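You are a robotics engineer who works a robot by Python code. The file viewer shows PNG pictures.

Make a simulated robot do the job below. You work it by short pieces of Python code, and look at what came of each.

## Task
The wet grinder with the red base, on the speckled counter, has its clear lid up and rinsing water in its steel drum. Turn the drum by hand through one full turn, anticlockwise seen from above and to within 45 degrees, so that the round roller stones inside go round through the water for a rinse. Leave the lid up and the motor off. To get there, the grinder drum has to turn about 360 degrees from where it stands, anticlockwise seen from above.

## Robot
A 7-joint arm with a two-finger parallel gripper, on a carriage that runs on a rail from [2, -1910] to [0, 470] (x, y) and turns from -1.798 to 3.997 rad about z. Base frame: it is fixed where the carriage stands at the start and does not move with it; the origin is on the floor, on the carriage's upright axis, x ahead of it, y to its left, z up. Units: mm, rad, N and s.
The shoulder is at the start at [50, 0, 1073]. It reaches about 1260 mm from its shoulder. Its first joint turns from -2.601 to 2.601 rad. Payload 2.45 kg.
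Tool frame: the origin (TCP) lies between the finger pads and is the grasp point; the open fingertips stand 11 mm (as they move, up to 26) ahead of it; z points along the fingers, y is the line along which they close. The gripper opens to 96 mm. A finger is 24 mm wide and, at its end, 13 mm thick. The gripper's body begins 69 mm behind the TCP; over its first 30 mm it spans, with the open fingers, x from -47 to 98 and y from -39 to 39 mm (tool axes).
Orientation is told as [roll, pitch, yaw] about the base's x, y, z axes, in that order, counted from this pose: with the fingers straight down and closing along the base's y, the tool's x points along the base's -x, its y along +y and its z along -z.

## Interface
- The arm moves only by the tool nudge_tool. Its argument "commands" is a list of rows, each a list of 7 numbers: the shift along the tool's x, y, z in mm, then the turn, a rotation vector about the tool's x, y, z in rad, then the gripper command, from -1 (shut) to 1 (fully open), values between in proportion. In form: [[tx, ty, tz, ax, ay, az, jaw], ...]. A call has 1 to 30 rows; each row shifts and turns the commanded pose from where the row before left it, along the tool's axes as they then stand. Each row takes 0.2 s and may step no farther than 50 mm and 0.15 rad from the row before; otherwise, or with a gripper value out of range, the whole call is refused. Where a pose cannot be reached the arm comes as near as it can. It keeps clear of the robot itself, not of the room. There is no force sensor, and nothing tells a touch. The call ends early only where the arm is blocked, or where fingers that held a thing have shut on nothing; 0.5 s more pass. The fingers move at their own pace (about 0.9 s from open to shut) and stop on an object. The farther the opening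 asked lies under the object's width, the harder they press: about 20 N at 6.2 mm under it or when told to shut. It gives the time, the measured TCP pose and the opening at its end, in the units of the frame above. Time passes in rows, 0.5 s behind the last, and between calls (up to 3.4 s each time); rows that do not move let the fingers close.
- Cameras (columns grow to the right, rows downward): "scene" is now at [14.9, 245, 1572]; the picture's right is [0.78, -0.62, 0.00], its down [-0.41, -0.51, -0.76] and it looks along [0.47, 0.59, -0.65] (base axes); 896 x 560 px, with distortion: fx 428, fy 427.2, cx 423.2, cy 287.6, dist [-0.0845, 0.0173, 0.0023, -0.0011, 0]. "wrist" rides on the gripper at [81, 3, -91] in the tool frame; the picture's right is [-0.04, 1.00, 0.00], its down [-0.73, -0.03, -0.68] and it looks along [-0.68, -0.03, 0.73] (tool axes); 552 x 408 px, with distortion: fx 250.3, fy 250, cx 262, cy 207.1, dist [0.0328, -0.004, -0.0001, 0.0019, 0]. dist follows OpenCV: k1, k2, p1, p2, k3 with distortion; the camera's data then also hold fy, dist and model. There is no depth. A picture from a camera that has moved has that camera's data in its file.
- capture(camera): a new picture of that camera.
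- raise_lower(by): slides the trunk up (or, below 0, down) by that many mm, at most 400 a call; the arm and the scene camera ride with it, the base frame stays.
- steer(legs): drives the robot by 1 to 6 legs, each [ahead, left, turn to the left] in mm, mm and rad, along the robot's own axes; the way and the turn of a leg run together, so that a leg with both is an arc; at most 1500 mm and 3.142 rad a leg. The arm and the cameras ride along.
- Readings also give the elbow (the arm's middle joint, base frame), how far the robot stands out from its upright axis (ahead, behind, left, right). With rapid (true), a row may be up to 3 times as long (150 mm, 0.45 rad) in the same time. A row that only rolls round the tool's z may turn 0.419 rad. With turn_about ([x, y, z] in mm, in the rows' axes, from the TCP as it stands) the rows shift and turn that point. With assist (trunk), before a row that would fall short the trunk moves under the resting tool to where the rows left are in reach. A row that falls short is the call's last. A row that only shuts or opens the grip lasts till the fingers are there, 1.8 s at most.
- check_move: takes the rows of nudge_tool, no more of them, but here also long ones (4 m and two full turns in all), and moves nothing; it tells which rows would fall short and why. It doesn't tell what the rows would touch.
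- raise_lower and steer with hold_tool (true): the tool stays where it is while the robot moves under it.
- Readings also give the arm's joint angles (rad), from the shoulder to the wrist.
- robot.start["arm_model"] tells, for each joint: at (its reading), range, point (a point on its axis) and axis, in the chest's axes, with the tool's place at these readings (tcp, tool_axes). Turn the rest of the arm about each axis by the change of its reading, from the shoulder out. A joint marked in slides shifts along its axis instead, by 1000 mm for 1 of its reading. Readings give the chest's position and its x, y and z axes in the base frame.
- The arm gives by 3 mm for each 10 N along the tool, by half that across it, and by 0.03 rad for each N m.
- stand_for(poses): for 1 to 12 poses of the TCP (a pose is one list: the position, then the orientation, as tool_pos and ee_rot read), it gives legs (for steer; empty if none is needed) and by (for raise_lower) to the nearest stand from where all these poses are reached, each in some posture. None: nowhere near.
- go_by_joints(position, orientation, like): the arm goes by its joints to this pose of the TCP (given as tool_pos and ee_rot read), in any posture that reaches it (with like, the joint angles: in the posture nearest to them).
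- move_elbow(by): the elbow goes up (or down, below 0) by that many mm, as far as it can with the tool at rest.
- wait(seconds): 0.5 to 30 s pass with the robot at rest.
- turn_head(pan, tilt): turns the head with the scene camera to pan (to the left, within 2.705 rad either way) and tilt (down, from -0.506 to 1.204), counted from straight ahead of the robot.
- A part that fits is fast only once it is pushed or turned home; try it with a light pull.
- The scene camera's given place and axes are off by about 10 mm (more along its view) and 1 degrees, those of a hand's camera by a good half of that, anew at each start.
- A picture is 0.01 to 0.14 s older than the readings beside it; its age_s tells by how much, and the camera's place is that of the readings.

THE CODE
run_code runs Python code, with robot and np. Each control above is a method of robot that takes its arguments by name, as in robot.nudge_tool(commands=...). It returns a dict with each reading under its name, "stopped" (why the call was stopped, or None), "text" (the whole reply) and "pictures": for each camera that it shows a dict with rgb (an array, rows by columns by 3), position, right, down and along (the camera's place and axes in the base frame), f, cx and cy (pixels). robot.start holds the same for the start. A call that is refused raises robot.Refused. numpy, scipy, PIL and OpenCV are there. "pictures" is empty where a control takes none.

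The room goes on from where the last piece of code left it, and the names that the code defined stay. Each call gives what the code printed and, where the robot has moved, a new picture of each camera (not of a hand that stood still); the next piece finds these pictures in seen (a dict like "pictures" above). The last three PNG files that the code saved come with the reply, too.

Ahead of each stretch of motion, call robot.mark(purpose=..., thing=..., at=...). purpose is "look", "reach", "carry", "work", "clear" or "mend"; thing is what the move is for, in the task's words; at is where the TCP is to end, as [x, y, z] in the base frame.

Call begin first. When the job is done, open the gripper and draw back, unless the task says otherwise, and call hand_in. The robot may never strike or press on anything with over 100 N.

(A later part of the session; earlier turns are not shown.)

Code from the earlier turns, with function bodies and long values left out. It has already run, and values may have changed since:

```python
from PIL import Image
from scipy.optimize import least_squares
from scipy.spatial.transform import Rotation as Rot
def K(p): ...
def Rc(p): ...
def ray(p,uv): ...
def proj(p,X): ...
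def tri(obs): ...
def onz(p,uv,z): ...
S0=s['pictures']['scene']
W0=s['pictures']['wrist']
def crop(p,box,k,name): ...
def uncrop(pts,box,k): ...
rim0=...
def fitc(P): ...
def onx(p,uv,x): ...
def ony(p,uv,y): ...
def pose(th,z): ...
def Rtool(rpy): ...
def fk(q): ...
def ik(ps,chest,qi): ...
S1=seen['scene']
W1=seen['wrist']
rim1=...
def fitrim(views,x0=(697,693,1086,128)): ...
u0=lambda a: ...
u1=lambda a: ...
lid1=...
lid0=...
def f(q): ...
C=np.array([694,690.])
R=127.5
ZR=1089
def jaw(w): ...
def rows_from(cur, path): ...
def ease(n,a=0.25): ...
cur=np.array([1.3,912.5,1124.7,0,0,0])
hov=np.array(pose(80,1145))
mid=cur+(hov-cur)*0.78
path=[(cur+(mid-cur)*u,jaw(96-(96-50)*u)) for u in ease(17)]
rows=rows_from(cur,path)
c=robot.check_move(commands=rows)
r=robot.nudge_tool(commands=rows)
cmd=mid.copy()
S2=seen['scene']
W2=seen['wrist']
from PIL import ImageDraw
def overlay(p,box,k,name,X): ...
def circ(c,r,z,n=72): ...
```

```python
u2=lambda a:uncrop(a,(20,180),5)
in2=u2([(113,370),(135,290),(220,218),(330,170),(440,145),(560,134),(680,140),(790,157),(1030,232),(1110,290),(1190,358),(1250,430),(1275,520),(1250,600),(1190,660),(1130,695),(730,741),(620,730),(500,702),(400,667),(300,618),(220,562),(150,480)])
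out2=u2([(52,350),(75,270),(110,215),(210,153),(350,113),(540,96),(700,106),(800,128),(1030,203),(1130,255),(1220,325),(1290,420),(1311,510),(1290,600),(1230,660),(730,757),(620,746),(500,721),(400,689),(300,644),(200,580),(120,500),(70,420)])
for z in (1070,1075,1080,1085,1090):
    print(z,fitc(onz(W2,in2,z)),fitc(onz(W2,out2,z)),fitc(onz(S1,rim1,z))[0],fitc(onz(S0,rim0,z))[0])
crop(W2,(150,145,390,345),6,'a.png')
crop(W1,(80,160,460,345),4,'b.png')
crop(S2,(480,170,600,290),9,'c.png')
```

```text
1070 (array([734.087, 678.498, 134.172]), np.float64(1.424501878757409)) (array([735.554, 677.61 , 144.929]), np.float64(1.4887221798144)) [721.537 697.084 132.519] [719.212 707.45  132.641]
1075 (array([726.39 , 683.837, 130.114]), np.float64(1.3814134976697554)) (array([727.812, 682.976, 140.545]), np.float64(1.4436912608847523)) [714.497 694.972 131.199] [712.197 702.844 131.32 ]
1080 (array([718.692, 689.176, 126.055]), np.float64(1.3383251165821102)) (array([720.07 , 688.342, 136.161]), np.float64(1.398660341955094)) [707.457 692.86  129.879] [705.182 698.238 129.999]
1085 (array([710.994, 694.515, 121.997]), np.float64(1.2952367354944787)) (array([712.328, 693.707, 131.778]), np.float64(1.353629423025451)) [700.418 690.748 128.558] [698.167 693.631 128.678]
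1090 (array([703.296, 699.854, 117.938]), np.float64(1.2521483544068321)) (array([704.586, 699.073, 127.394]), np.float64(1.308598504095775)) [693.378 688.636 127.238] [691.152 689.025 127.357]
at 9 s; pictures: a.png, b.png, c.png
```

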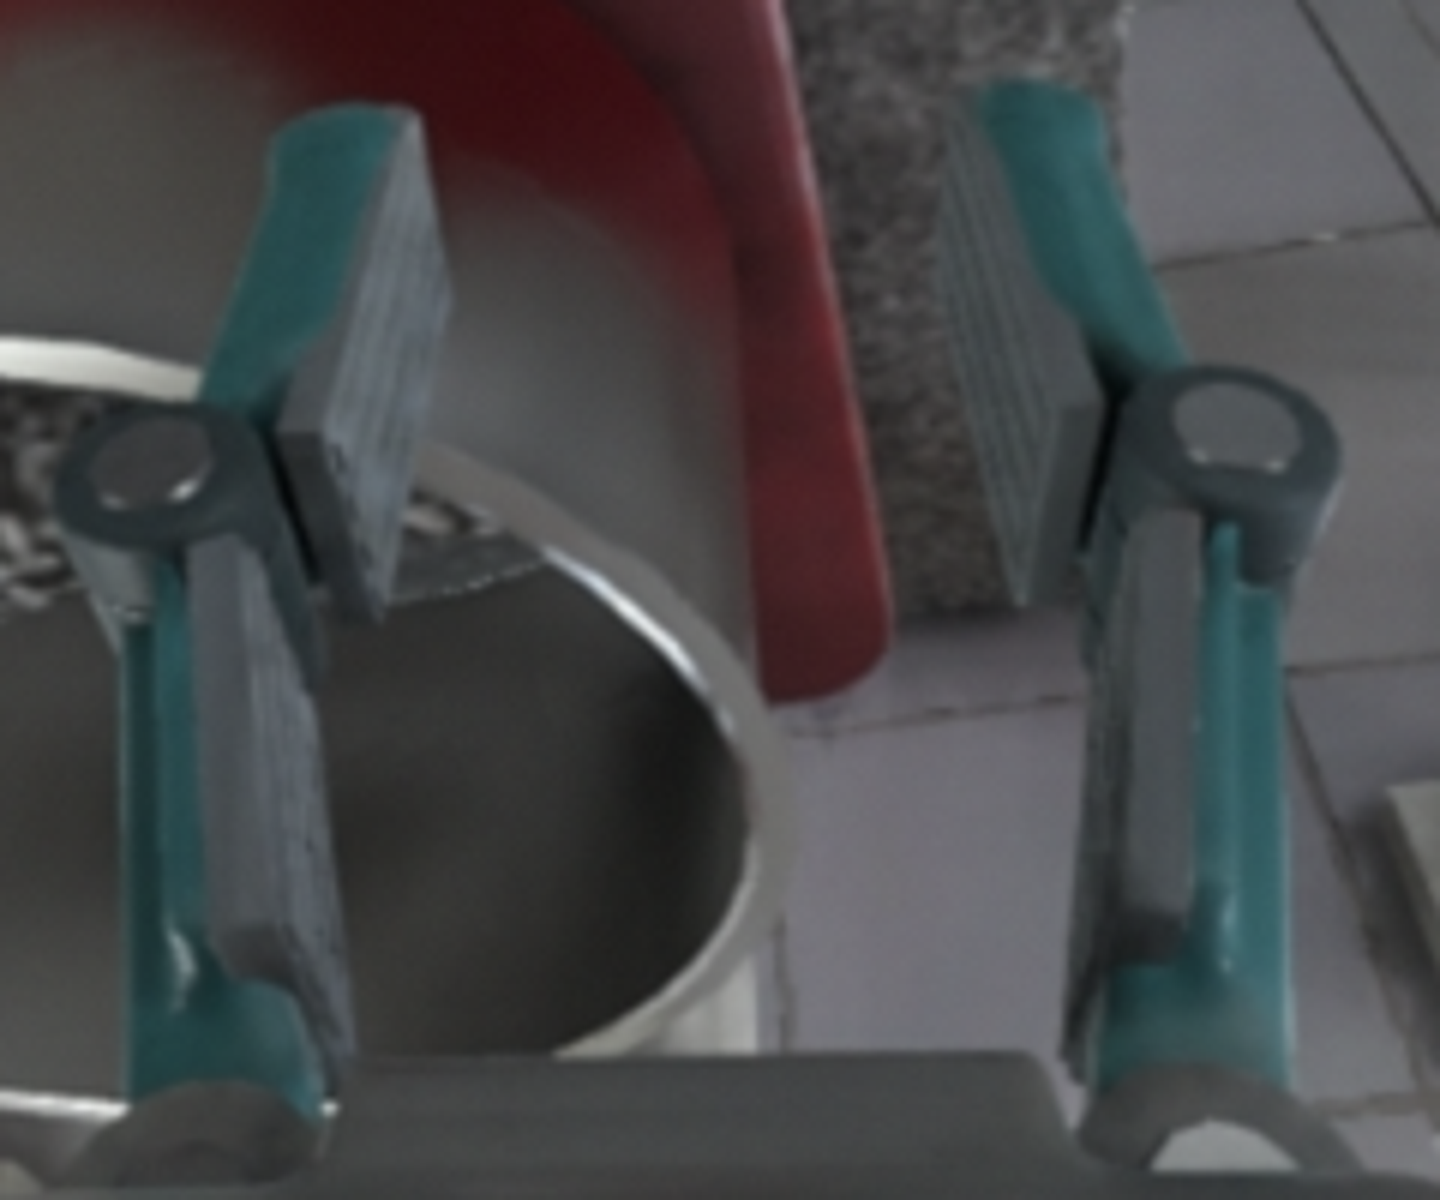

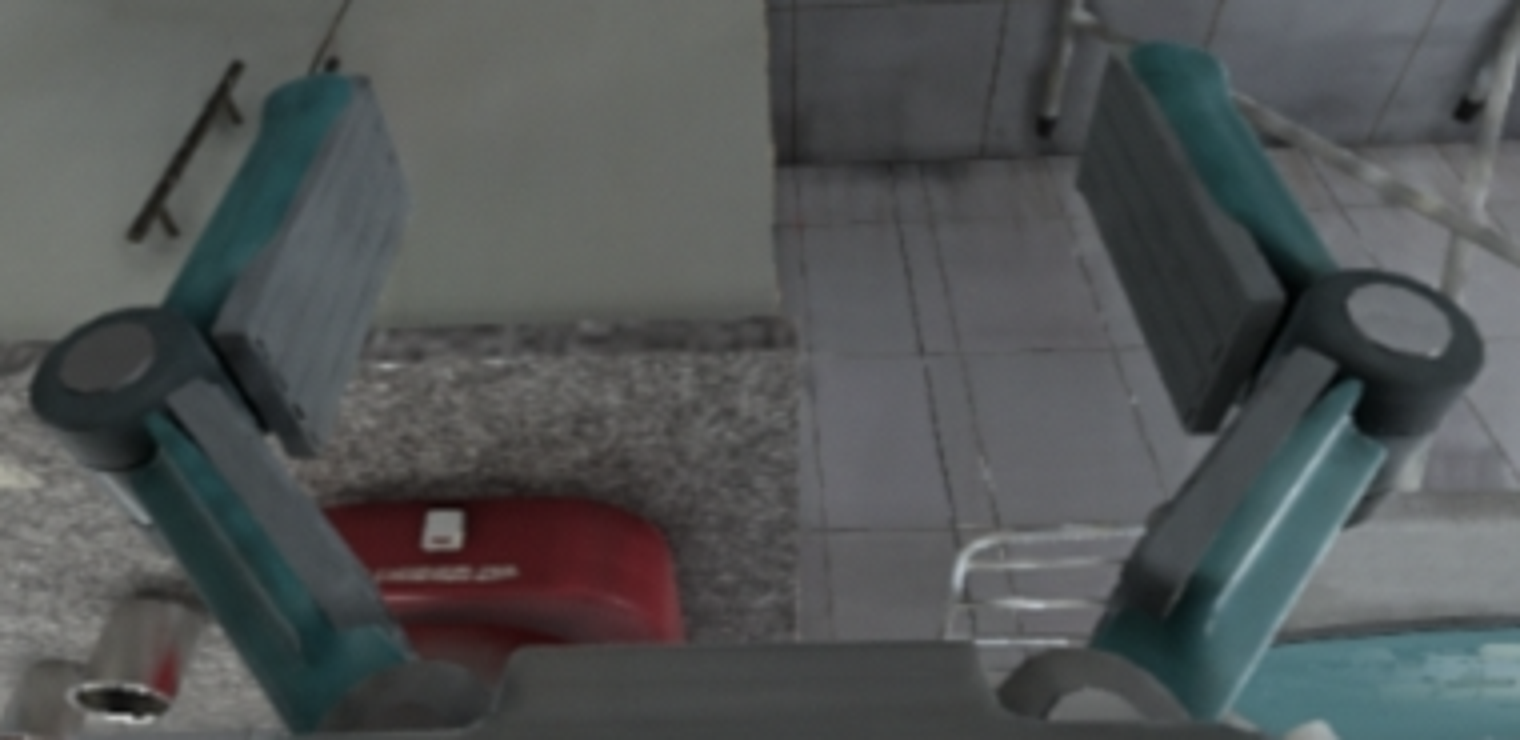

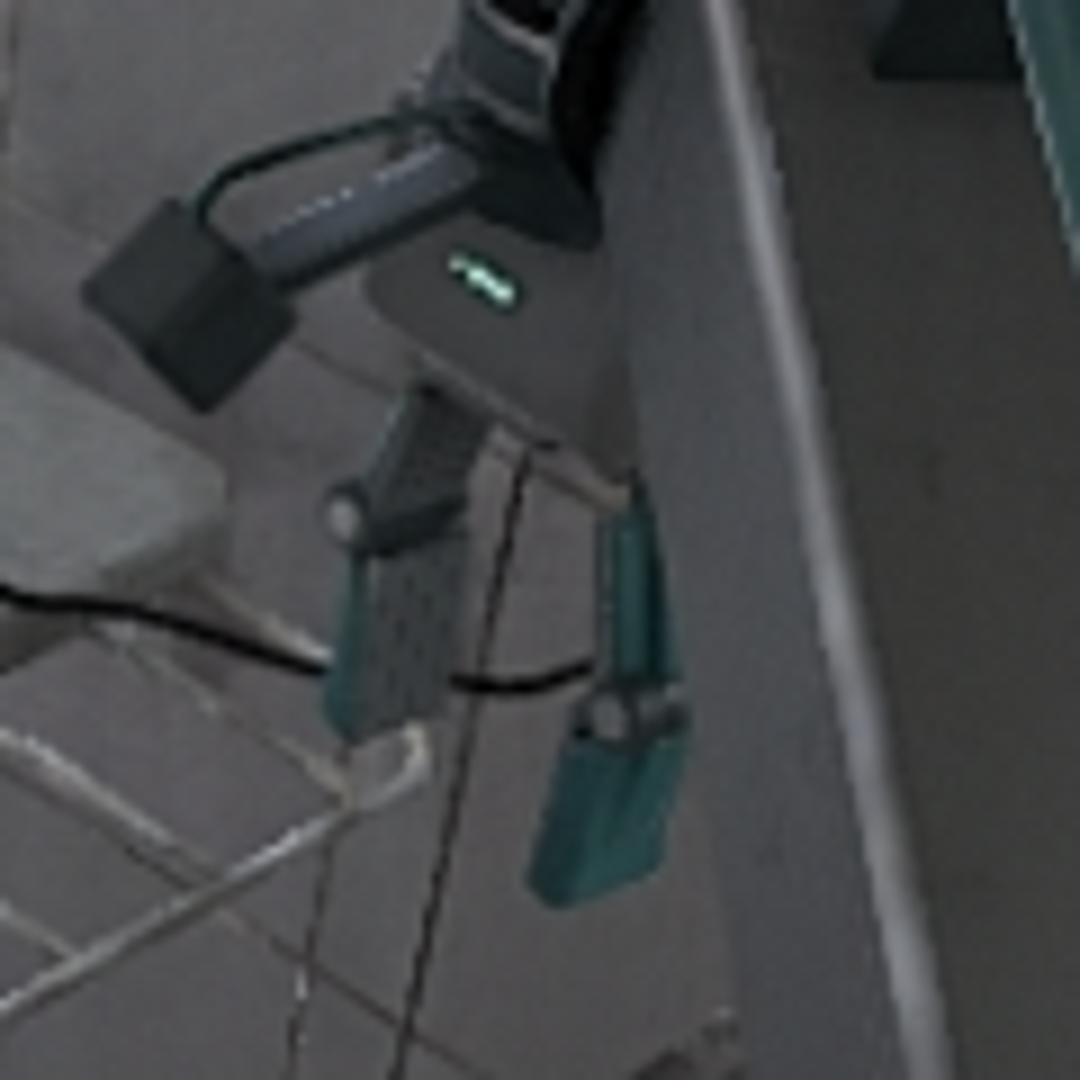

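```python
T1=np.array([1.3,912.5,1124.7,0,0,0]);T2=np.array([558.5,836.7,1147.2,0.004,0.004,-0.175])
def corr(p,e):
    q=dict(p);M=Rc(p);q['position']=p['position']+M.T@e[:3];M2=Rot.from_rotvec(e[3:]).as_matrix().T@M
    q['right'],q['down'],q['along']=M2;return q
def t2b(T,X): return np.array(X,float)@Rtool(T[3:]).T+T[:3]
pad2=uncrop([(418,112),(452,297),(325,432),(382,622),(955,92),(938,280),(1062,408),(1020,603)],(150,145),6)
pad1=uncrop([(370,78),(410,205),(246,335),(314,455),(1112,52),(1077,183),(1256,303),(1188,431)],(80,160),4)
padS=uncrop([(358,742),(447,712)],(480,170),9)
def pads(w,zt,L,hw): return [[sx*hw,sy*w/2,z] for sy in(-1,1) for z in (zt,zt-L) for sx in (1,-1)]
pts={'switch':[('S0',(481.5,329)),('S1',(568,397.5)),('W1',(190.5,292)),('W2',(159,86))],
 'post':[('S0',u0((586,510))),('S1',u1((570,597)))],
 'hL':[('S0',u0((858,65))),('S1',u1((812,130)))],
 'knob':[('S0',uncrop((701,364),(420,50),4)),('S1',uncrop((539,563),(620,90),6))],
 'corner':[('S0',(369,310)),('S1',(431,369)),('W1',(279,246.5))],
 'stain':[('S0',(588,447)),('W1',(71,277))],
 'cup':[('S0',(636,353)),('S1',(756,432)),('W1',uncrop((122,698),(80,160),4))],
 'plug':[('S0',(495,176)),('S1',(559,207)),('W2',(417,285))]}
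CAM={'S0':S0,'S1':S1,'S2':S2,'W1':W1,'W2':W2}
X0=np.concatenate([tri([(CAM[c],uv) for c,uv in o])[0] for o in pts.values()])
rimsW=[('W2',in2,out2)]
def circ_res(p,uv,c,r,z):
    P=onz(p,uv,z);d=P[:,:2]-c;n=np.linalg.norm(d,axis=1);u=d/n[:,None]
    Q=np.c_[c+u*r,np.full(len(u),z)];Tn=np.c_[-u[:,1],u[:,0],np.zeros(len(u))]
    a=proj(p,Q);t=proj(p,Q+Tn)-a;t/=np.linalg.norm(t,axis=1)[:,None];e=uv-a
    return e[:,0]*t[:,1]-e[:,1]*t[:,0]
def BA(q,show=False):
    es,ew=q[:6],q[6:12];c=q[12:14];z,ri,ro=q[14:17];zt1,zt2,L,hw,dw=q[17:22]
    cam={k:corr(p,es if k[0]=='S' else ew) for k,p in CAM.items()}
    o={'prior':np.r_[es[:3]/[8,8,12],es[3:]/0.015,ew[:3]/[5,5,7],ew[3:]/0.009,(zt1-11)/0.7,(hw-12)/1,dw/0.5]}
    o['p1']=(proj(cam['W1'],t2b(T1,pads(96.2+dw,zt1,L,hw)))-pad1).ravel()
    o['p2']=(proj(cam['W2'],t2b(T2,pads(49.8+dw,zt2,L,hw)))-pad2).ravel()
    o['pS']=(proj(cam['S2'],t2b(T2,pads(49.8+dw,zt2,L,hw)[4:6]))-padS).ravel()
    o['r0']=circ_res(cam['S0'],rim0,c,(ri+ro)/2,z);o['r1']=circ_res(cam['S1'],rim1,c,(ri+ro)/2,z)
    for k,a,b in rimsW:
        o['i'+k]=circ_res(cam[k],a,c,ri,z);o['o'+k]=circ_res(cam[k],b,c,ro,z)
    for i,(n,ob) in enumerate(pts.items()):
        o[n]=np.concatenate([proj(cam[k],q[22+3*i:25+3*i])[0]-uv for k,uv in ob])
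    if show:
        for k,v in o.items(): print(k,round(float(np.sqrt(np.mean(v**2))),2),end='; ')
    return np.concatenate(list(o.values()))
qi=np.r_[np.zeros(12),700,692,1085,122,132,11,23,38,12,0,X0]
r=least_squares(BA,qi,x_scale='jac');BA(r.x,True);qb=r.x
sd=np.sqrt(np.diag(np.linalg.inv(r.jac.T@r.jac)))
print();print(qb[:6],qb[6:12]);print('drum',qb[12:17],sd[12:17]);print(qb[17:22]);print(qb[22:].reshape(-1,3))
```

```text
prior 0.66; p1 1.24; p2 1.26; pS 0.37; r0 0.38; r1 0.54; iW2 0.66; oW2 0.57; switch 0.37; post 0.02; hL 0.02; knob 0.03; corner 0.26; stain 0.88; cup 0.85; plug 0.28; 
[ 3.8   -4.905 13.589  0.     0.008  0.006] [-3.182 -1.014 -5.017  0.006  0.008  0.001]
drum [ 710.577  691.885 1083.02   123.363  132.666] [1.044 0.891 1.192 0.531 0.563]
[11.046 27.578 42.147 10.979  0.534]
[[ 555.442  692.093  863.215]
 [ 712.056  694.134 1031.572]
 [ 850.37   723.16  1111.85 ]
 [ 847.416  693.747 1234.682]
 [ 412.398  940.809  825.4  ]
 [ 516.562  367.312  830.653]
 [ 726.217  413.05   902.538]
 [ 959.094 1049.989  983.896]]
at 9 s; pictures: none, as the robot has not moved
```

```python
C=qb[12:14].copy();R=128.;ZR=1083
hov=np.array(pose(80,1130))
path=[(cmd+(hov-cmd)*u,jaw(50)) for u in ease(7,0.4)]
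rows=rows_from(cmd,path);print(np.abs(np.array(rows)).max(0))
r=robot.nudge_tool(commands=rows);print(r['text']);cmd=hov.copy();print(cmd)
T3=np.r_[r['tool_pos'],r['ee_rot']]
```

```text
[41.566  2.748  3.571  0.     0.     0.     0.042]
time_s: 11.1
tool_pos: [733.3, 818.2, 1131.5]
ee_rot: [0.004, 0.002, -0.175]
grip_width: 49.8
joint angles: [-0.703, 1.868, 0.23, 0.246, 0.003, -1.869, 0.878]
elbow: [659.8, 756.6, 1315.9]
joints allow a turn about the tool's z of: [2.094, -3.84]
trunk travel left (down, up): [-578.0, 132.0]
robot x, y, heading: [0.8, 240.3, 0.001]
stands out: [785.0, 219.0, 631.0, 2360.0]
chest position: [0.0, 238.8, 1073.9]
chest axes: [[1.0, 0.0, 0.0], [0.0, 1.0, 0.0], [0.0, 0.0, 1.0]]
head pan, tilt: [0.897, 0.709]
[ 732.804  817.94  1130.       0.       0.      -0.175]
at 11 s; pictures: scene, wrist
```

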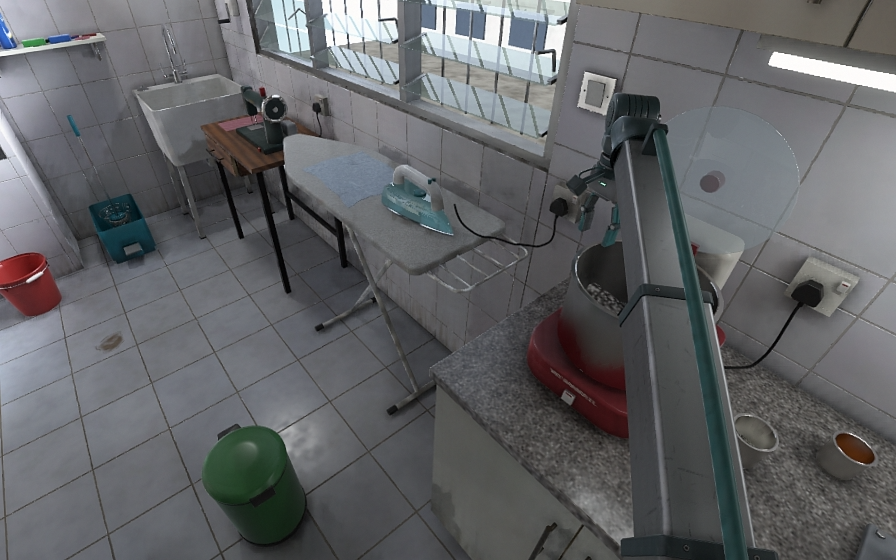

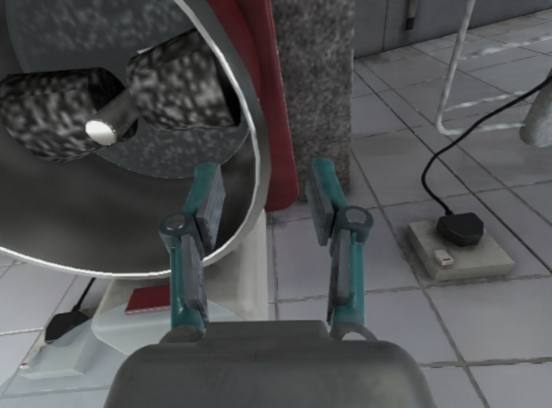

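```python
S3=seen['scene'];W3=seen['wrist']
cw=lambda p:corr(p,qb[6:12]);cs=lambda p:corr(p,qb[:6])
overlay(cw(W3),(0,0,300,330),4,'a.png',np.r_[circ(C,qb[15],qb[14]),circ(C,qb[16],qb[14]),qb[25:31].reshape(-1,3)])
```

```text
at 11 s; pictures: a.png
```

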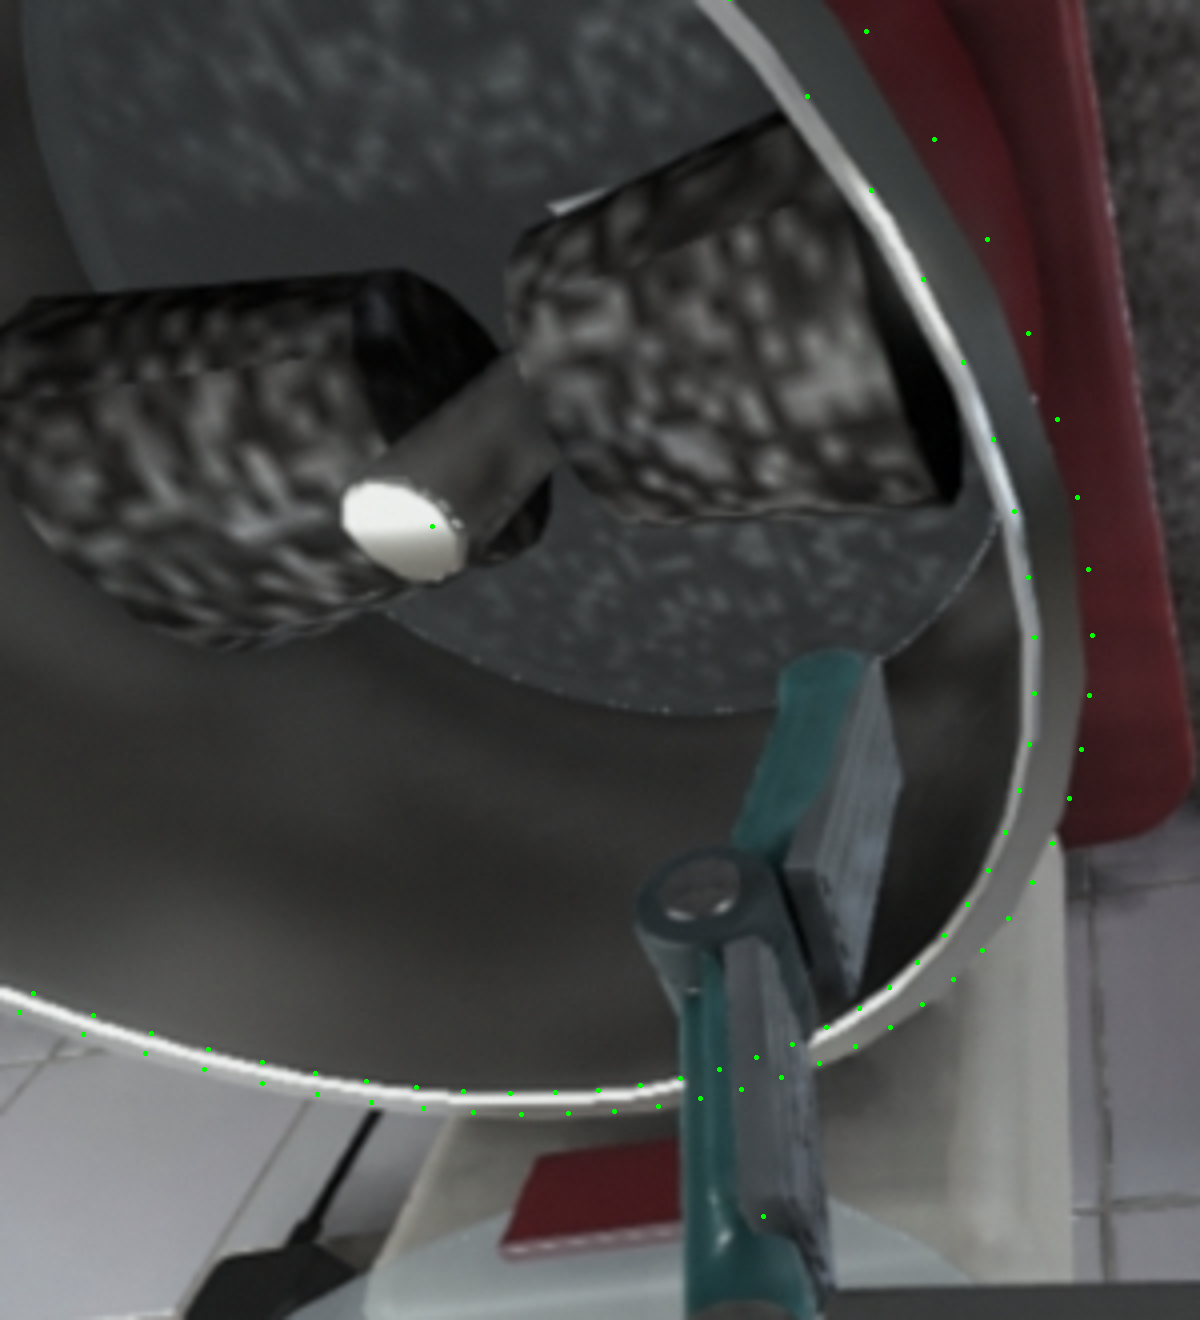

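```python
u3=lambda a:uncrop(a,(0,0),4)
in3=u3([(700,5),(775,103),(855,215),(910,305),(962,410),(1002,520),(1020,630),(1020,740),(1000,835),(955,920),(890,985),(820,1030),(660,1081),(540,1093),(400,1087),(260,1063),(130,1028),(10,987)])
out3=u3([(825,5),(890,100),(950,210),(1000,315),(1045,430),(1072,540),(1086,670),(1070,790),(1035,870),(980,950),(900,1018),(830,1057),(660,1107),(540,1117),(400,1110),(260,1085),(130,1050),(10,1008)])
CAM['W3']=W3;rimsW.append(('W3',in3,out3))
pts['post'].append(('W3',u3((404,529))))
pts['plug'].append(('W3',(460,230)))
def BA2(q): return np.r_[BA(q),(q[25:27]-q[12:14])/0.3]
r=least_squares(BA2,qb,x_scale='jac',loss='soft_l1');BA(r.x,True);qb=r.x
sd=np.sqrt(np.diag(np.linalg.inv(r.jac.T@r.jac)))
print();print(qb[:6],qb[6:12]);print('drum',qb[12:17],sd[12:17]);print(qb[17:22]);print(qb[22:].reshape(-1,3))
overlay(cw(W3),(0,0,400,330),3,'a.png',np.r_[circ(qb[12:14],qb[15],qb[14]),circ(qb[12:14],qb[16],qb[14]),qb[25:31].reshape(-1,3),t2b(T3,pads(49.8,*qb[18:21]))])
```

```text
prior 0.61; p1 1.25; p2 1.39; pS 0.51; r0 0.43; r1 0.59; iW2 0.92; oW2 0.63; iW3 0.64; oW3 0.55; switch 0.3; post 0.59; hL 0.02; knob 0.07; corner 0.25; stain 1.01; cup 0.82; plug 0.38; 
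[-2.238 -5.353 11.977 -0.002  0.016  0.008] [-1.995 -1.301 -4.598  0.005 -0.001  0.004]
drum [ 711.132  689.091 1082.105  123.753  133.603] [0.881 0.434 1.295 0.321 0.338]
[11.029 27.705 41.788 10.97   0.297]
[[ 554.924  689.403  862.124]
 [ 710.989  689.081 1032.37 ]
 [ 850.845  719.227 1111.649]
 [ 847.337  690.155 1235.053]
 [ 411.507  936.892  826.442]
 [ 511.825  363.532  834.837]
 [ 721.01   408.282  905.735]
 [ 972.014 1050.859  977.007]]
at 11 s; pictures: a.png
```

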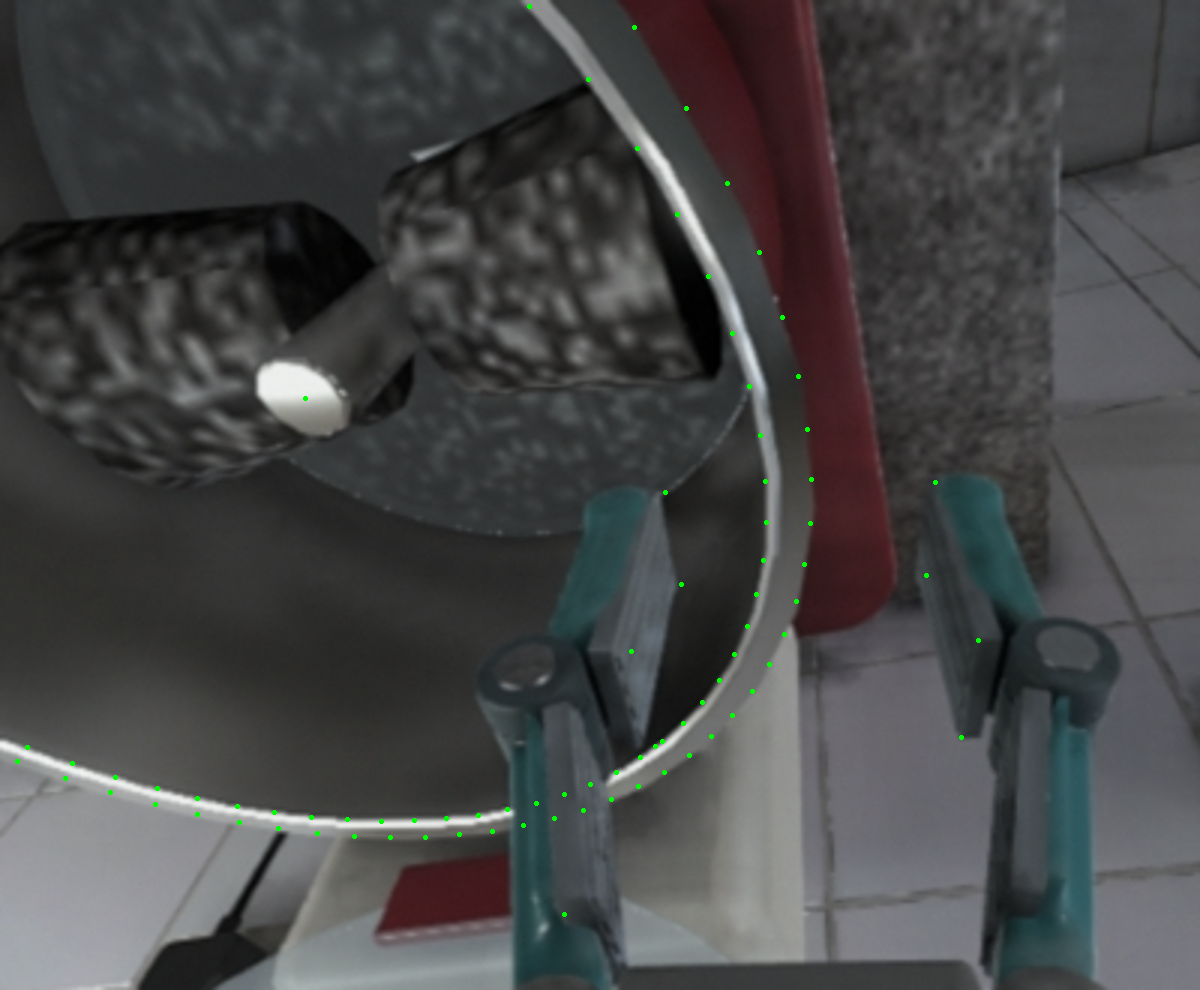

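```python
C=np.array([711.,689.3]);R=127.2;ZG=1075
g=np.array(pose(80,ZG))
path=[(cmd+(g-cmd)*u,jaw(50-10*u)) for u in ease(4,0.5)]+[(g,-1)]
rows=rows_from(cmd,path)
robot.mark(purpose="reach",thing="grinder drum rim",at=list(g[:3]))
r=robot.nudge_tool(commands=rows);print(r['text']);cmd=g.copy();print(cmd)
T4=np.r_[r['tool_pos'],r['ee_rot']]
```

```text
time_s: 13.1
tool_pos: [731.2, 811.2, 1074.7]
ee_rot: [-0.009, 0.006, -0.186]
grip_width: 4.2
joint angles: [-0.698, 1.81, 0.222, 0.237, -0.002, -1.82, 0.885]
elbow: [660.3, 750.2, 1267.7]
joints allow a turn about the tool's z of: [2.094, -3.84]
trunk travel left (down, up): [-578.0, 132.0]
robot x, y, heading: [0.8, 240.2, 0.001]
stands out: [785.0, 219.0, 626.0, 2360.0]
chest position: [-1.4, 239.6, 1073.4]
chest axes: [[1.0, -0.0003, 0.0003], [0.0003, 1.0, 0.0005], [-0.0003, -0.0005, 1.0]]
head pan, tilt: [0.897, 0.709]
[ 733.088  814.568 1075.       0.       0.      -0.175]
at 13 s; pictures: scene, wrist
```

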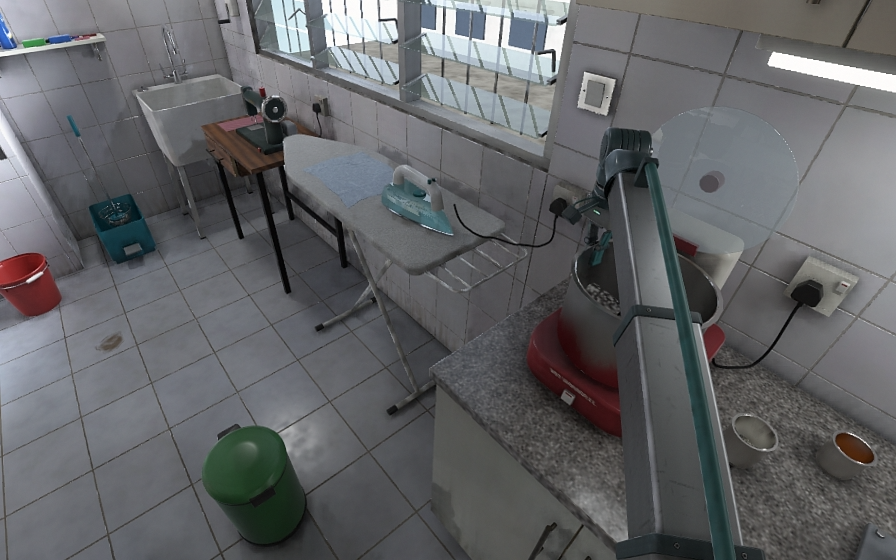

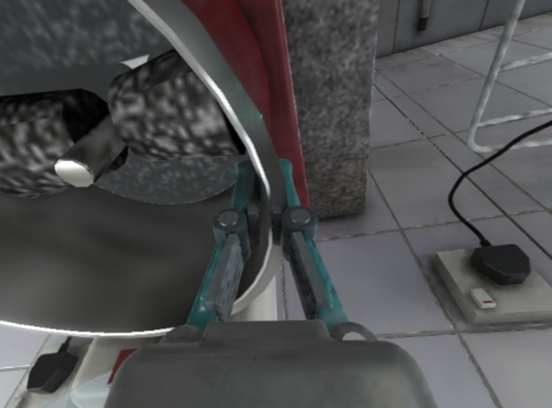

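```python
S4=seen['scene'];W4=seen['wrist']
overlay(cw(W4),(0,0,330,350),4,'a.png',np.r_[circ(qb[12:14],qb[15],qb[14]),circ(qb[12:14],qb[16],qb[14]),qb[25:31].reshape(-1,3),[T4[:3]]])
print(np.hypot(*(T4[:2]-C)),np.degrees(np.arctan2(*(T4[:2]-C)[::-1])))
```

```text
123.56233244804027 80.59103999801854
at 13 s; pictures: a.png
```

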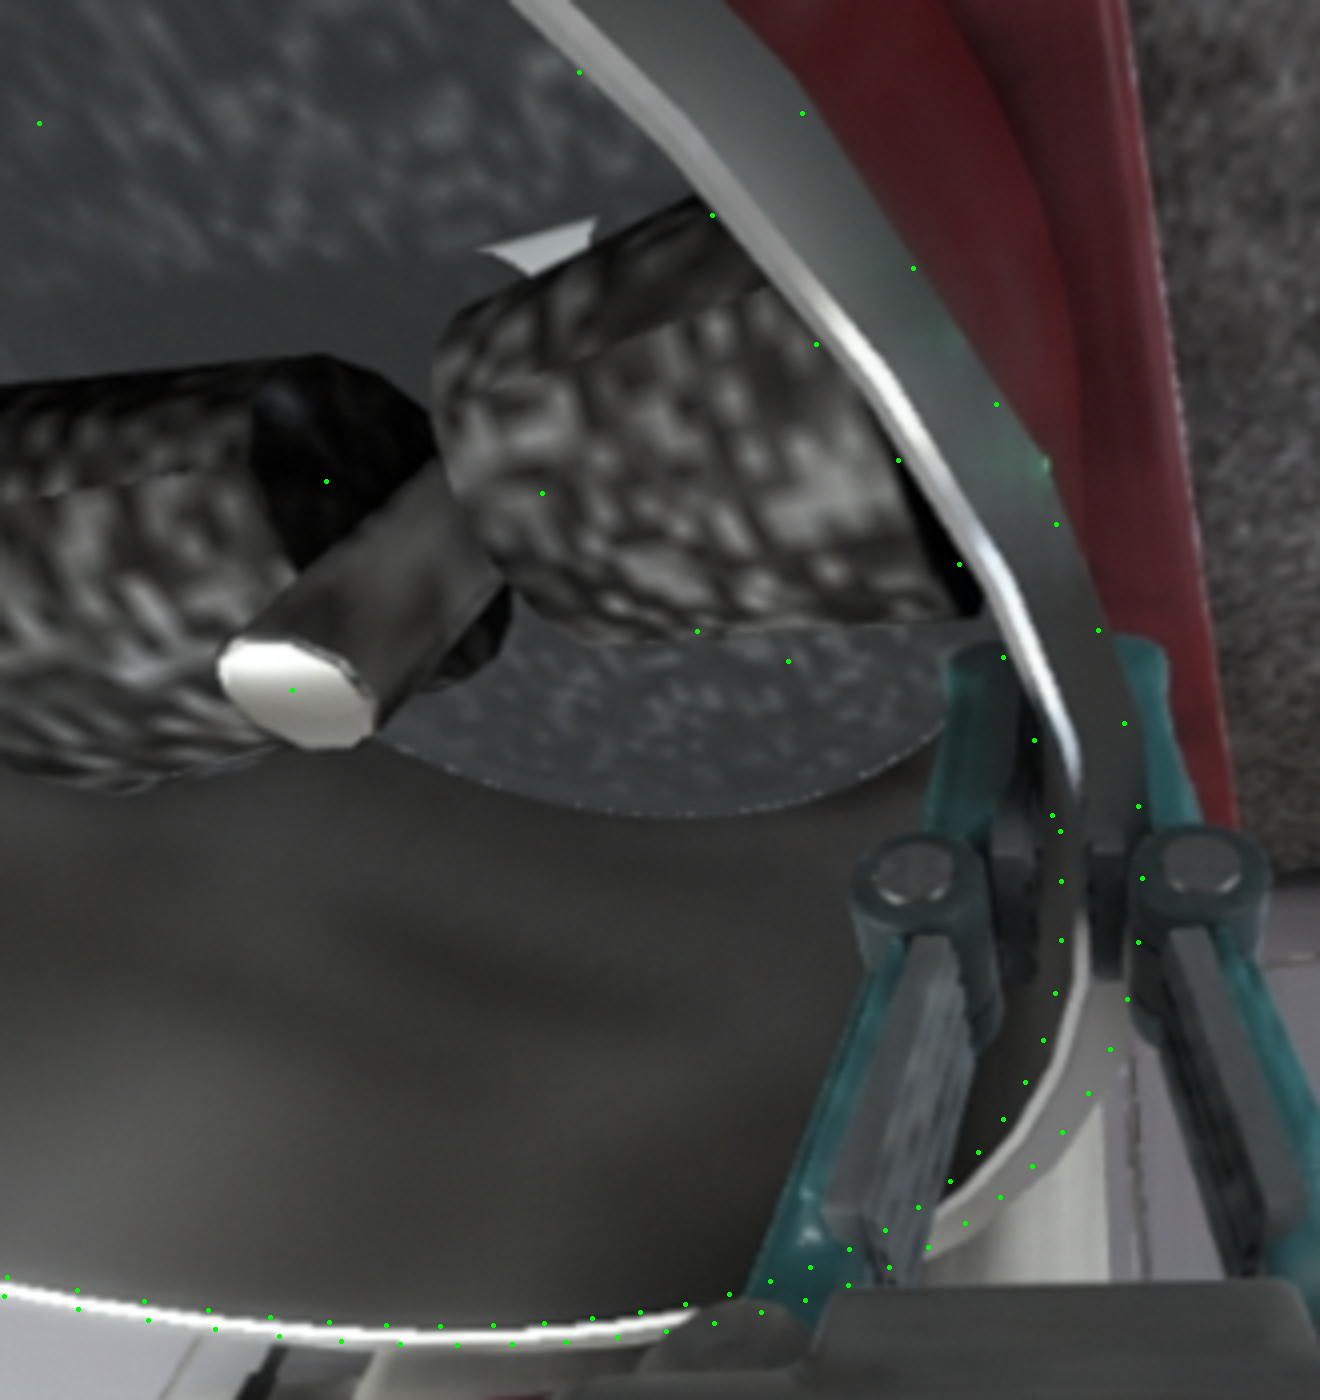

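```python
R=123.6
def arc(a,b,n,e=0.15): return [(np.array(pose(a+(b-a)*u,ZG)),-1) for u in ease(n,e)]
print(robot.check_move(commands=rows_from(cmd,arc(80,260,28)))['text'])
path=arc(80,150,12,0.25);rows=rows_from(cmd,path);print(np.abs(np.array(rows)).max(0))
robot.mark(purpose="work",thing="grinder drum",at=pose(260,ZG)[:3])
r=robot.nudge_tool(commands=rows);print(r['text']);cmd=path[-1][0].copy();print(cmd)
def rep(r):
    T=np.r_[r['tool_pos'],r['ee_rot']];print('r',np.hypot(*(T[:2]-C)),'th',np.degrees(np.arctan2(*(T[:2]-C)[::-1]))%360,'err',T-cmd);return T
T5=rep(r)
```

```text
every row is in reach
[16.727  3.632  0.     0.     0.     0.136  1.   ]
time_s: 15.9
tool_pos: [601.5, 751.3, 1075.4]
ee_rot: [0.001, 0.006, 1.029]
grip_width: 4.2
joint angles: [-0.747, 1.854, 0.155, 0.169, 0.0, -1.857, -0.283]
elbow: [531.6, 685.9, 1261.3]
joints allow a turn about the tool's z of: [3.316, -2.618]
trunk travel left (down, up): [-578.0, 132.0]
robot x, y, heading: [0.8, 240.3, 0.001]
stands out: [656.0, 219.0, 564.0, 2360.0]
chest position: [-1.2, 240.1, 1073.5]
chest axes: [[1.0, -0.0001, 0.0001], [0.0001, 1.0, 0.0001], [-0.0001, -0.0001, 1.0]]
head pan, tilt: [0.897, 0.709]
[ 603.959  751.1   1075.       0.       0.       1.047]
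r 125.83421633244274 th 150.48102499230774 err [-2.459  0.2    0.4    0.001  0.006 -0.018]
at 16 s; pictures: scene, wrist
```

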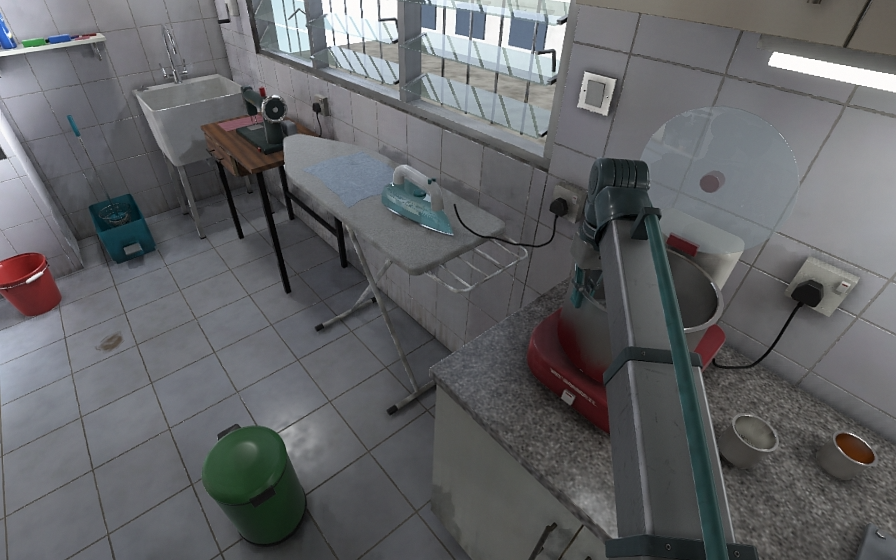

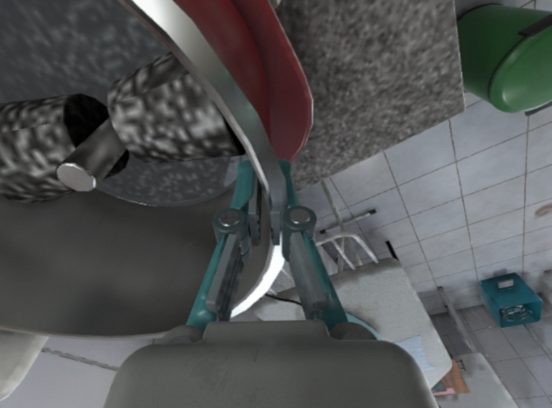

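```python
W5=seen['wrist']
C=np.array([708.9,689.6])
path=arc(150,260,18,0.18);rows=rows_from(cmd,path);print(np.abs(np.array(rows)).max(0))
r=robot.nudge_tool(commands=rows);print(r['text']);cmd=path[-1][0].copy();print(cmd)
T6=rep(r)
```

```text
[16.032  1.943  0.     0.     0.     0.13   1.   ]
time_s: 20.1
tool_pos: [688.5, 569.2, 1075.7]
ee_rot: [-0.005, 0.006, 2.954]
grip_width: 4.2
joint angles: [-0.476, 1.868, 0.138, 0.152, 0.002, -1.861, -2.475]
elbow: [603.3, 525.6, 1262.3]
joints allow a turn about the tool's z of: [5.411, -0.524]
trunk travel left (down, up): [-578.0, 132.0]
robot x, y, heading: [0.8, 240.3, 0.001]
stands out: [795.0, 219.0, 440.0, 2360.0]
chest position: [0.8, 240.9, 1073.5]
chest axes: [[1.0, 0.0, -0.0004], [0.0, 1.0, -0.0003], [0.0004, 0.0003, 1.0]]
head pan, tilt: [0.897, 0.709]
[ 687.437  567.878 1075.       0.       0.       2.967]
r 122.116010416325 th 260.38340842995007 err [ 1.063  1.322  0.7   -0.005  0.006 -0.013]
at 20 s; pictures: scene, wrist
```

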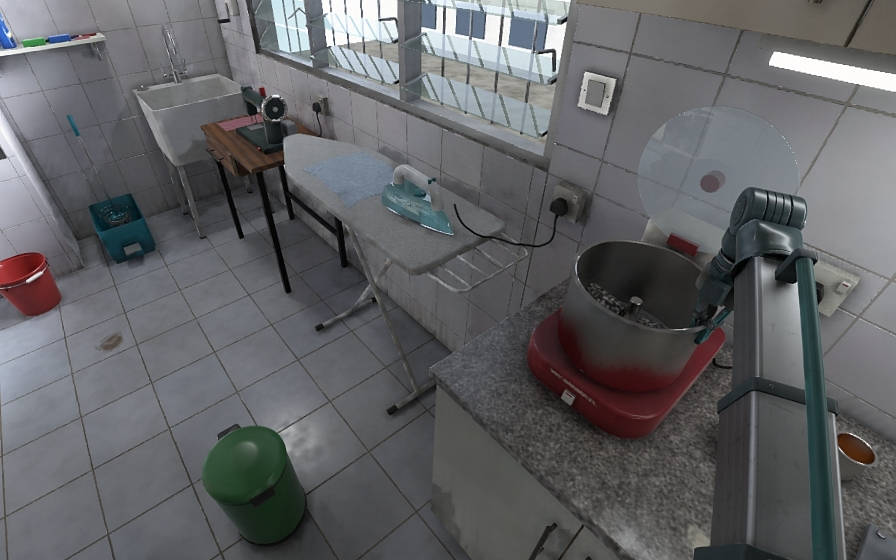

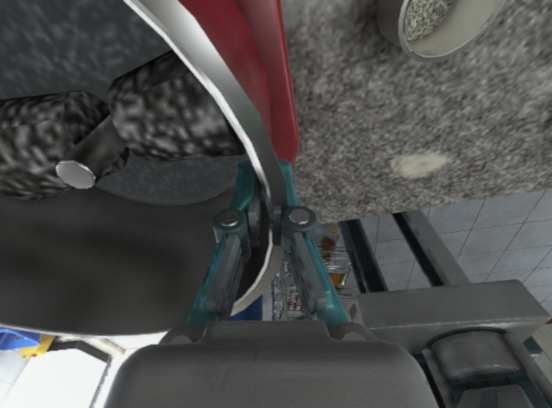

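```python
S6=seen['scene'];W6=seen['wrist']
C=np.array([708.7,690.3]);R=123.0
up=np.array(pose(260,1130))
robot.mark(purpose="clear",thing="grinder drum rim",at=list(up[:3]))
path=[(cmd,jaw(42))]+[(cmd+(up-cmd)*u,jaw(42)) for u in ease(3,0.5)]
r=robot.nudge_tool(commands=rows_from(cmd,path));cmd=up.copy();print(r['stopped'],r['grip_width']);rep(r)
assert r['stopped'] is None and r['tool_pos'][2]>1125
hov=np.array(pose(80,1130));g=np.array(pose(80,ZG))
path=[(cmd+(hov-cmd)*u,jaw(42)) for u in ease(24,0.11)]+[(hov+(g-hov)*u,jaw(42)) for u in ease(4,0.5)]+[(g,-1)]
rows=rows_from(cmd,path);print(np.abs(np.array(rows)).max(0));print(robot.check_move(commands=rows)['text'])
robot.mark(purpose="reach",thing="grinder drum rim",at=list(g[:3]))
r=robot.nudge_tool(commands=rows);print(r['text']);cmd=g.copy();T7=rep(r)
```

```text
None 41.9
r 122.71593213596998 th 259.86219614691487 err [-0.241  0.331  0.6   -0.004  0.006  0.003]
[11.517 11.162 20.653  0.     0.     0.147  1.   ]
every row is in reach
time_s: 28.9
tool_pos: [728.0, 811.2, 1074.6]
ee_rot: [-0.007, 0.0, -0.182]
grip_width: 3.9
joint angles: [-0.702, 1.812, 0.222, 0.234, -0.003, -1.819, 0.883]
elbow: [653.6, 749.3, 1271.6]
joints allow a turn about the tool's z of: [2.094, -3.84]
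trunk travel left (down, up): [-578.0, 132.0]
robot x, y, heading: [0.8, 240.2, 0.001]
stands out: [781.0, 218.0, 626.0, 2360.0]
chest position: [-0.6, 239.3, 1074.1]
chest axes: [[1.0, 0.0001, 0.0003], [-0.0001, 1.0, 0.0001], [-0.0003, -0.0001, 1.0]]
head pan, tilt: [0.897, 0.709]
r 122.43079677924186 th 80.93005580647994 err [-2.059 -0.231 -0.4   -0.007  0.    -0.007]
at 29 s; pictures: scene, wrist
```

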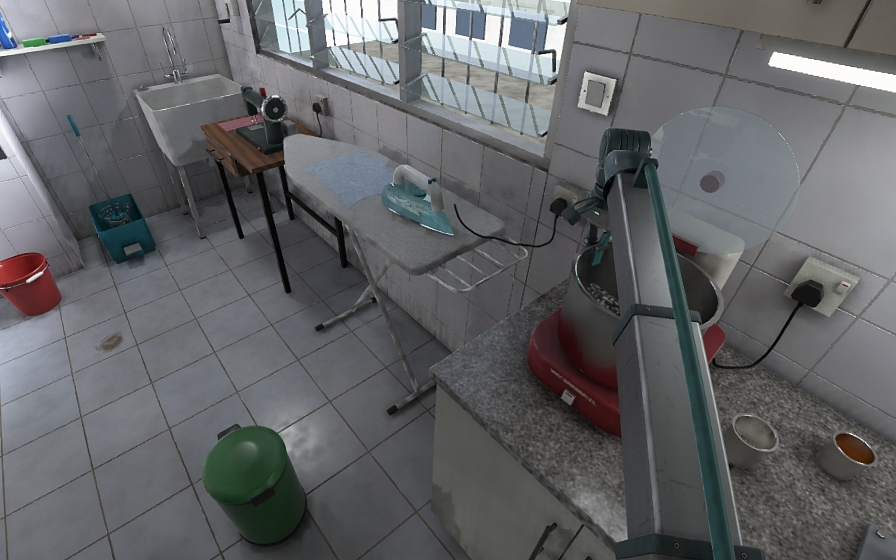

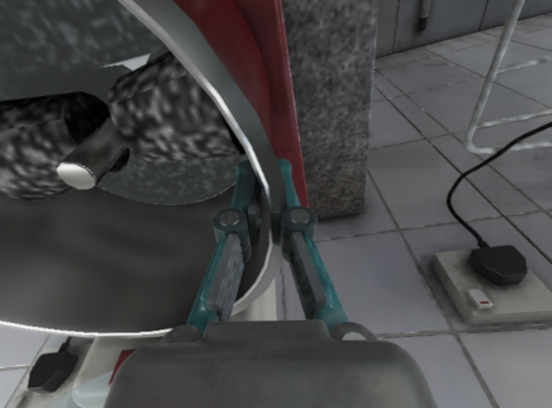

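```python
W7=seen['wrist']
path=arc(80,260,28,0.15);rows=rows_from(cmd,path);print(np.abs(np.array(rows)).max(0))
robot.mark(purpose="work",thing="grinder drum",at=pose(260,ZG)[:3])
r=robot.nudge_tool(commands=rows);print(r['text']);cmd=path[-1][0].copy();T8=rep(r)
```

```text
[16.189  1.07   0.     0.     0.     0.132  1.   ]
time_s: 34.9
tool_pos: [688.1, 569.9, 1076.4]
ee_rot: [-0.003, 0.004, 2.95]
grip_width: 3.9
joint angles: [-0.478, 1.868, 0.14, 0.15, -0.002, -1.862, -2.473]
elbow: [601.1, 527.4, 1259.4]
joints allow a turn about the tool's z of: [5.411, -0.524]
trunk travel left (down, up): [-578.0, 132.0]
robot x, y, heading: [0.8, 240.3, 0.001]
stands out: [796.0, 218.0, 440.0, 2360.0]
chest position: [0.1, 239.2, 1072.5]
chest axes: [[1.0, 0.0, -0.0004], [0.0, 1.0, 0.0001], [0.0004, -0.0001, 1.0]]
head pan, tilt: [0.897, 0.709]
r 122.14958043317216 th 260.2909141838743 err [ 0.759  0.731  1.4   -0.003  0.004 -0.017]
at 35 s; pictures: scene, wrist
```

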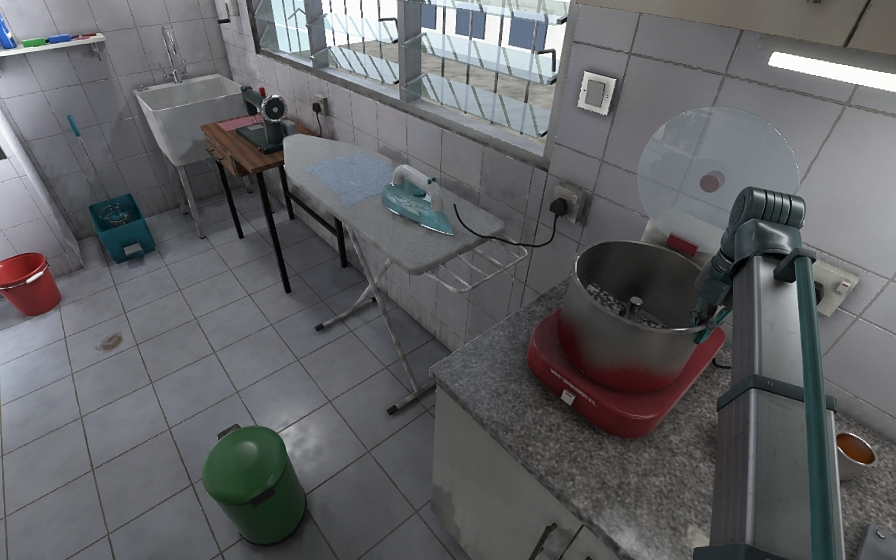

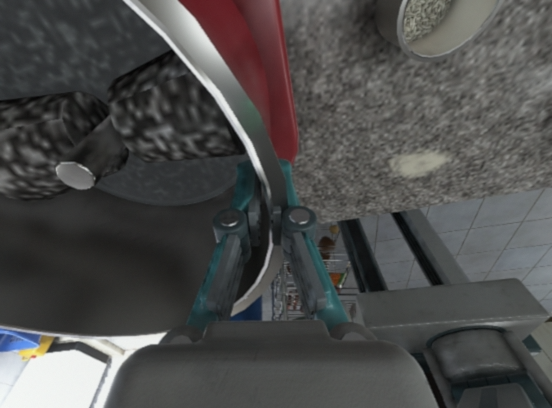

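```python
up=np.array(pose(260,1128));end=up.copy();end[:2]=[635,430]
path=[(cmd,jaw(42))]+[(cmd+(up-cmd)*u,jaw(42+12*u)) for u in ease(3,0.5)]+[(up+(end-up)*u,jaw(54+42*u)) for u in ease(7,0.35)]
rows=rows_from(cmd,path);c=robot.check_move(commands=rows);print(c['text'])
robot.mark(purpose="clear",thing="grinder drum",at=list(end[:3]))
r=robot.nudge_tool(commands=rows);print(r['text']);cmd=end
SF=robot.capture(camera='scene')['pictures']['scene']
box=(515,90,815,450)
im=Image.new('RGB',(1800,1080))
for i,p in enumerate((S1,SF)): im.paste(Image.fromarray(p['rgb']).crop(box).resize((900,1080),Image.BICUBIC),(900*i,0))
im.save('a.png')
box=(575,270,685,340)
im=Image.new('RGB',(880,1680))
for i,p in enumerate((S1,S6,SF)): im.paste(Image.fromarray(p['rgb']).crop(box).resize((880,560),Image.BICUBIC),(0,560*i))
im.save('b.png')
```

```text
every row is in reach
time_s: 38.4
tool_pos: [635.8, 430.9, 1129.3]
ee_rot: [-0.003, -0.003, 2.966]
grip_width: 95.4
joint angles: [-0.314, 1.986, 0.101, 0.112, 0.0, -1.99, -2.653]
elbow: [548.0, 400.2, 1303.7]
joints allow a turn about the tool's z of: [5.585, -0.349]
trunk travel left (down, up): [-578.0, 132.0]
robot x, y, heading: [0.8, 240.3, 0.001]
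stands out: [744.0, 218.0, 440.0, 2360.0]
chest position: [-0.3, 239.3, 1072.5]
chest axes: [[1.0, 0.0, 0.0], [0.0, 1.0, 0.0], [0.0, 0.0, 1.0]]
head pan, tilt: [0.897, 0.709]
at 38 s; pictures: scene, wrist, a.png, b.png
```

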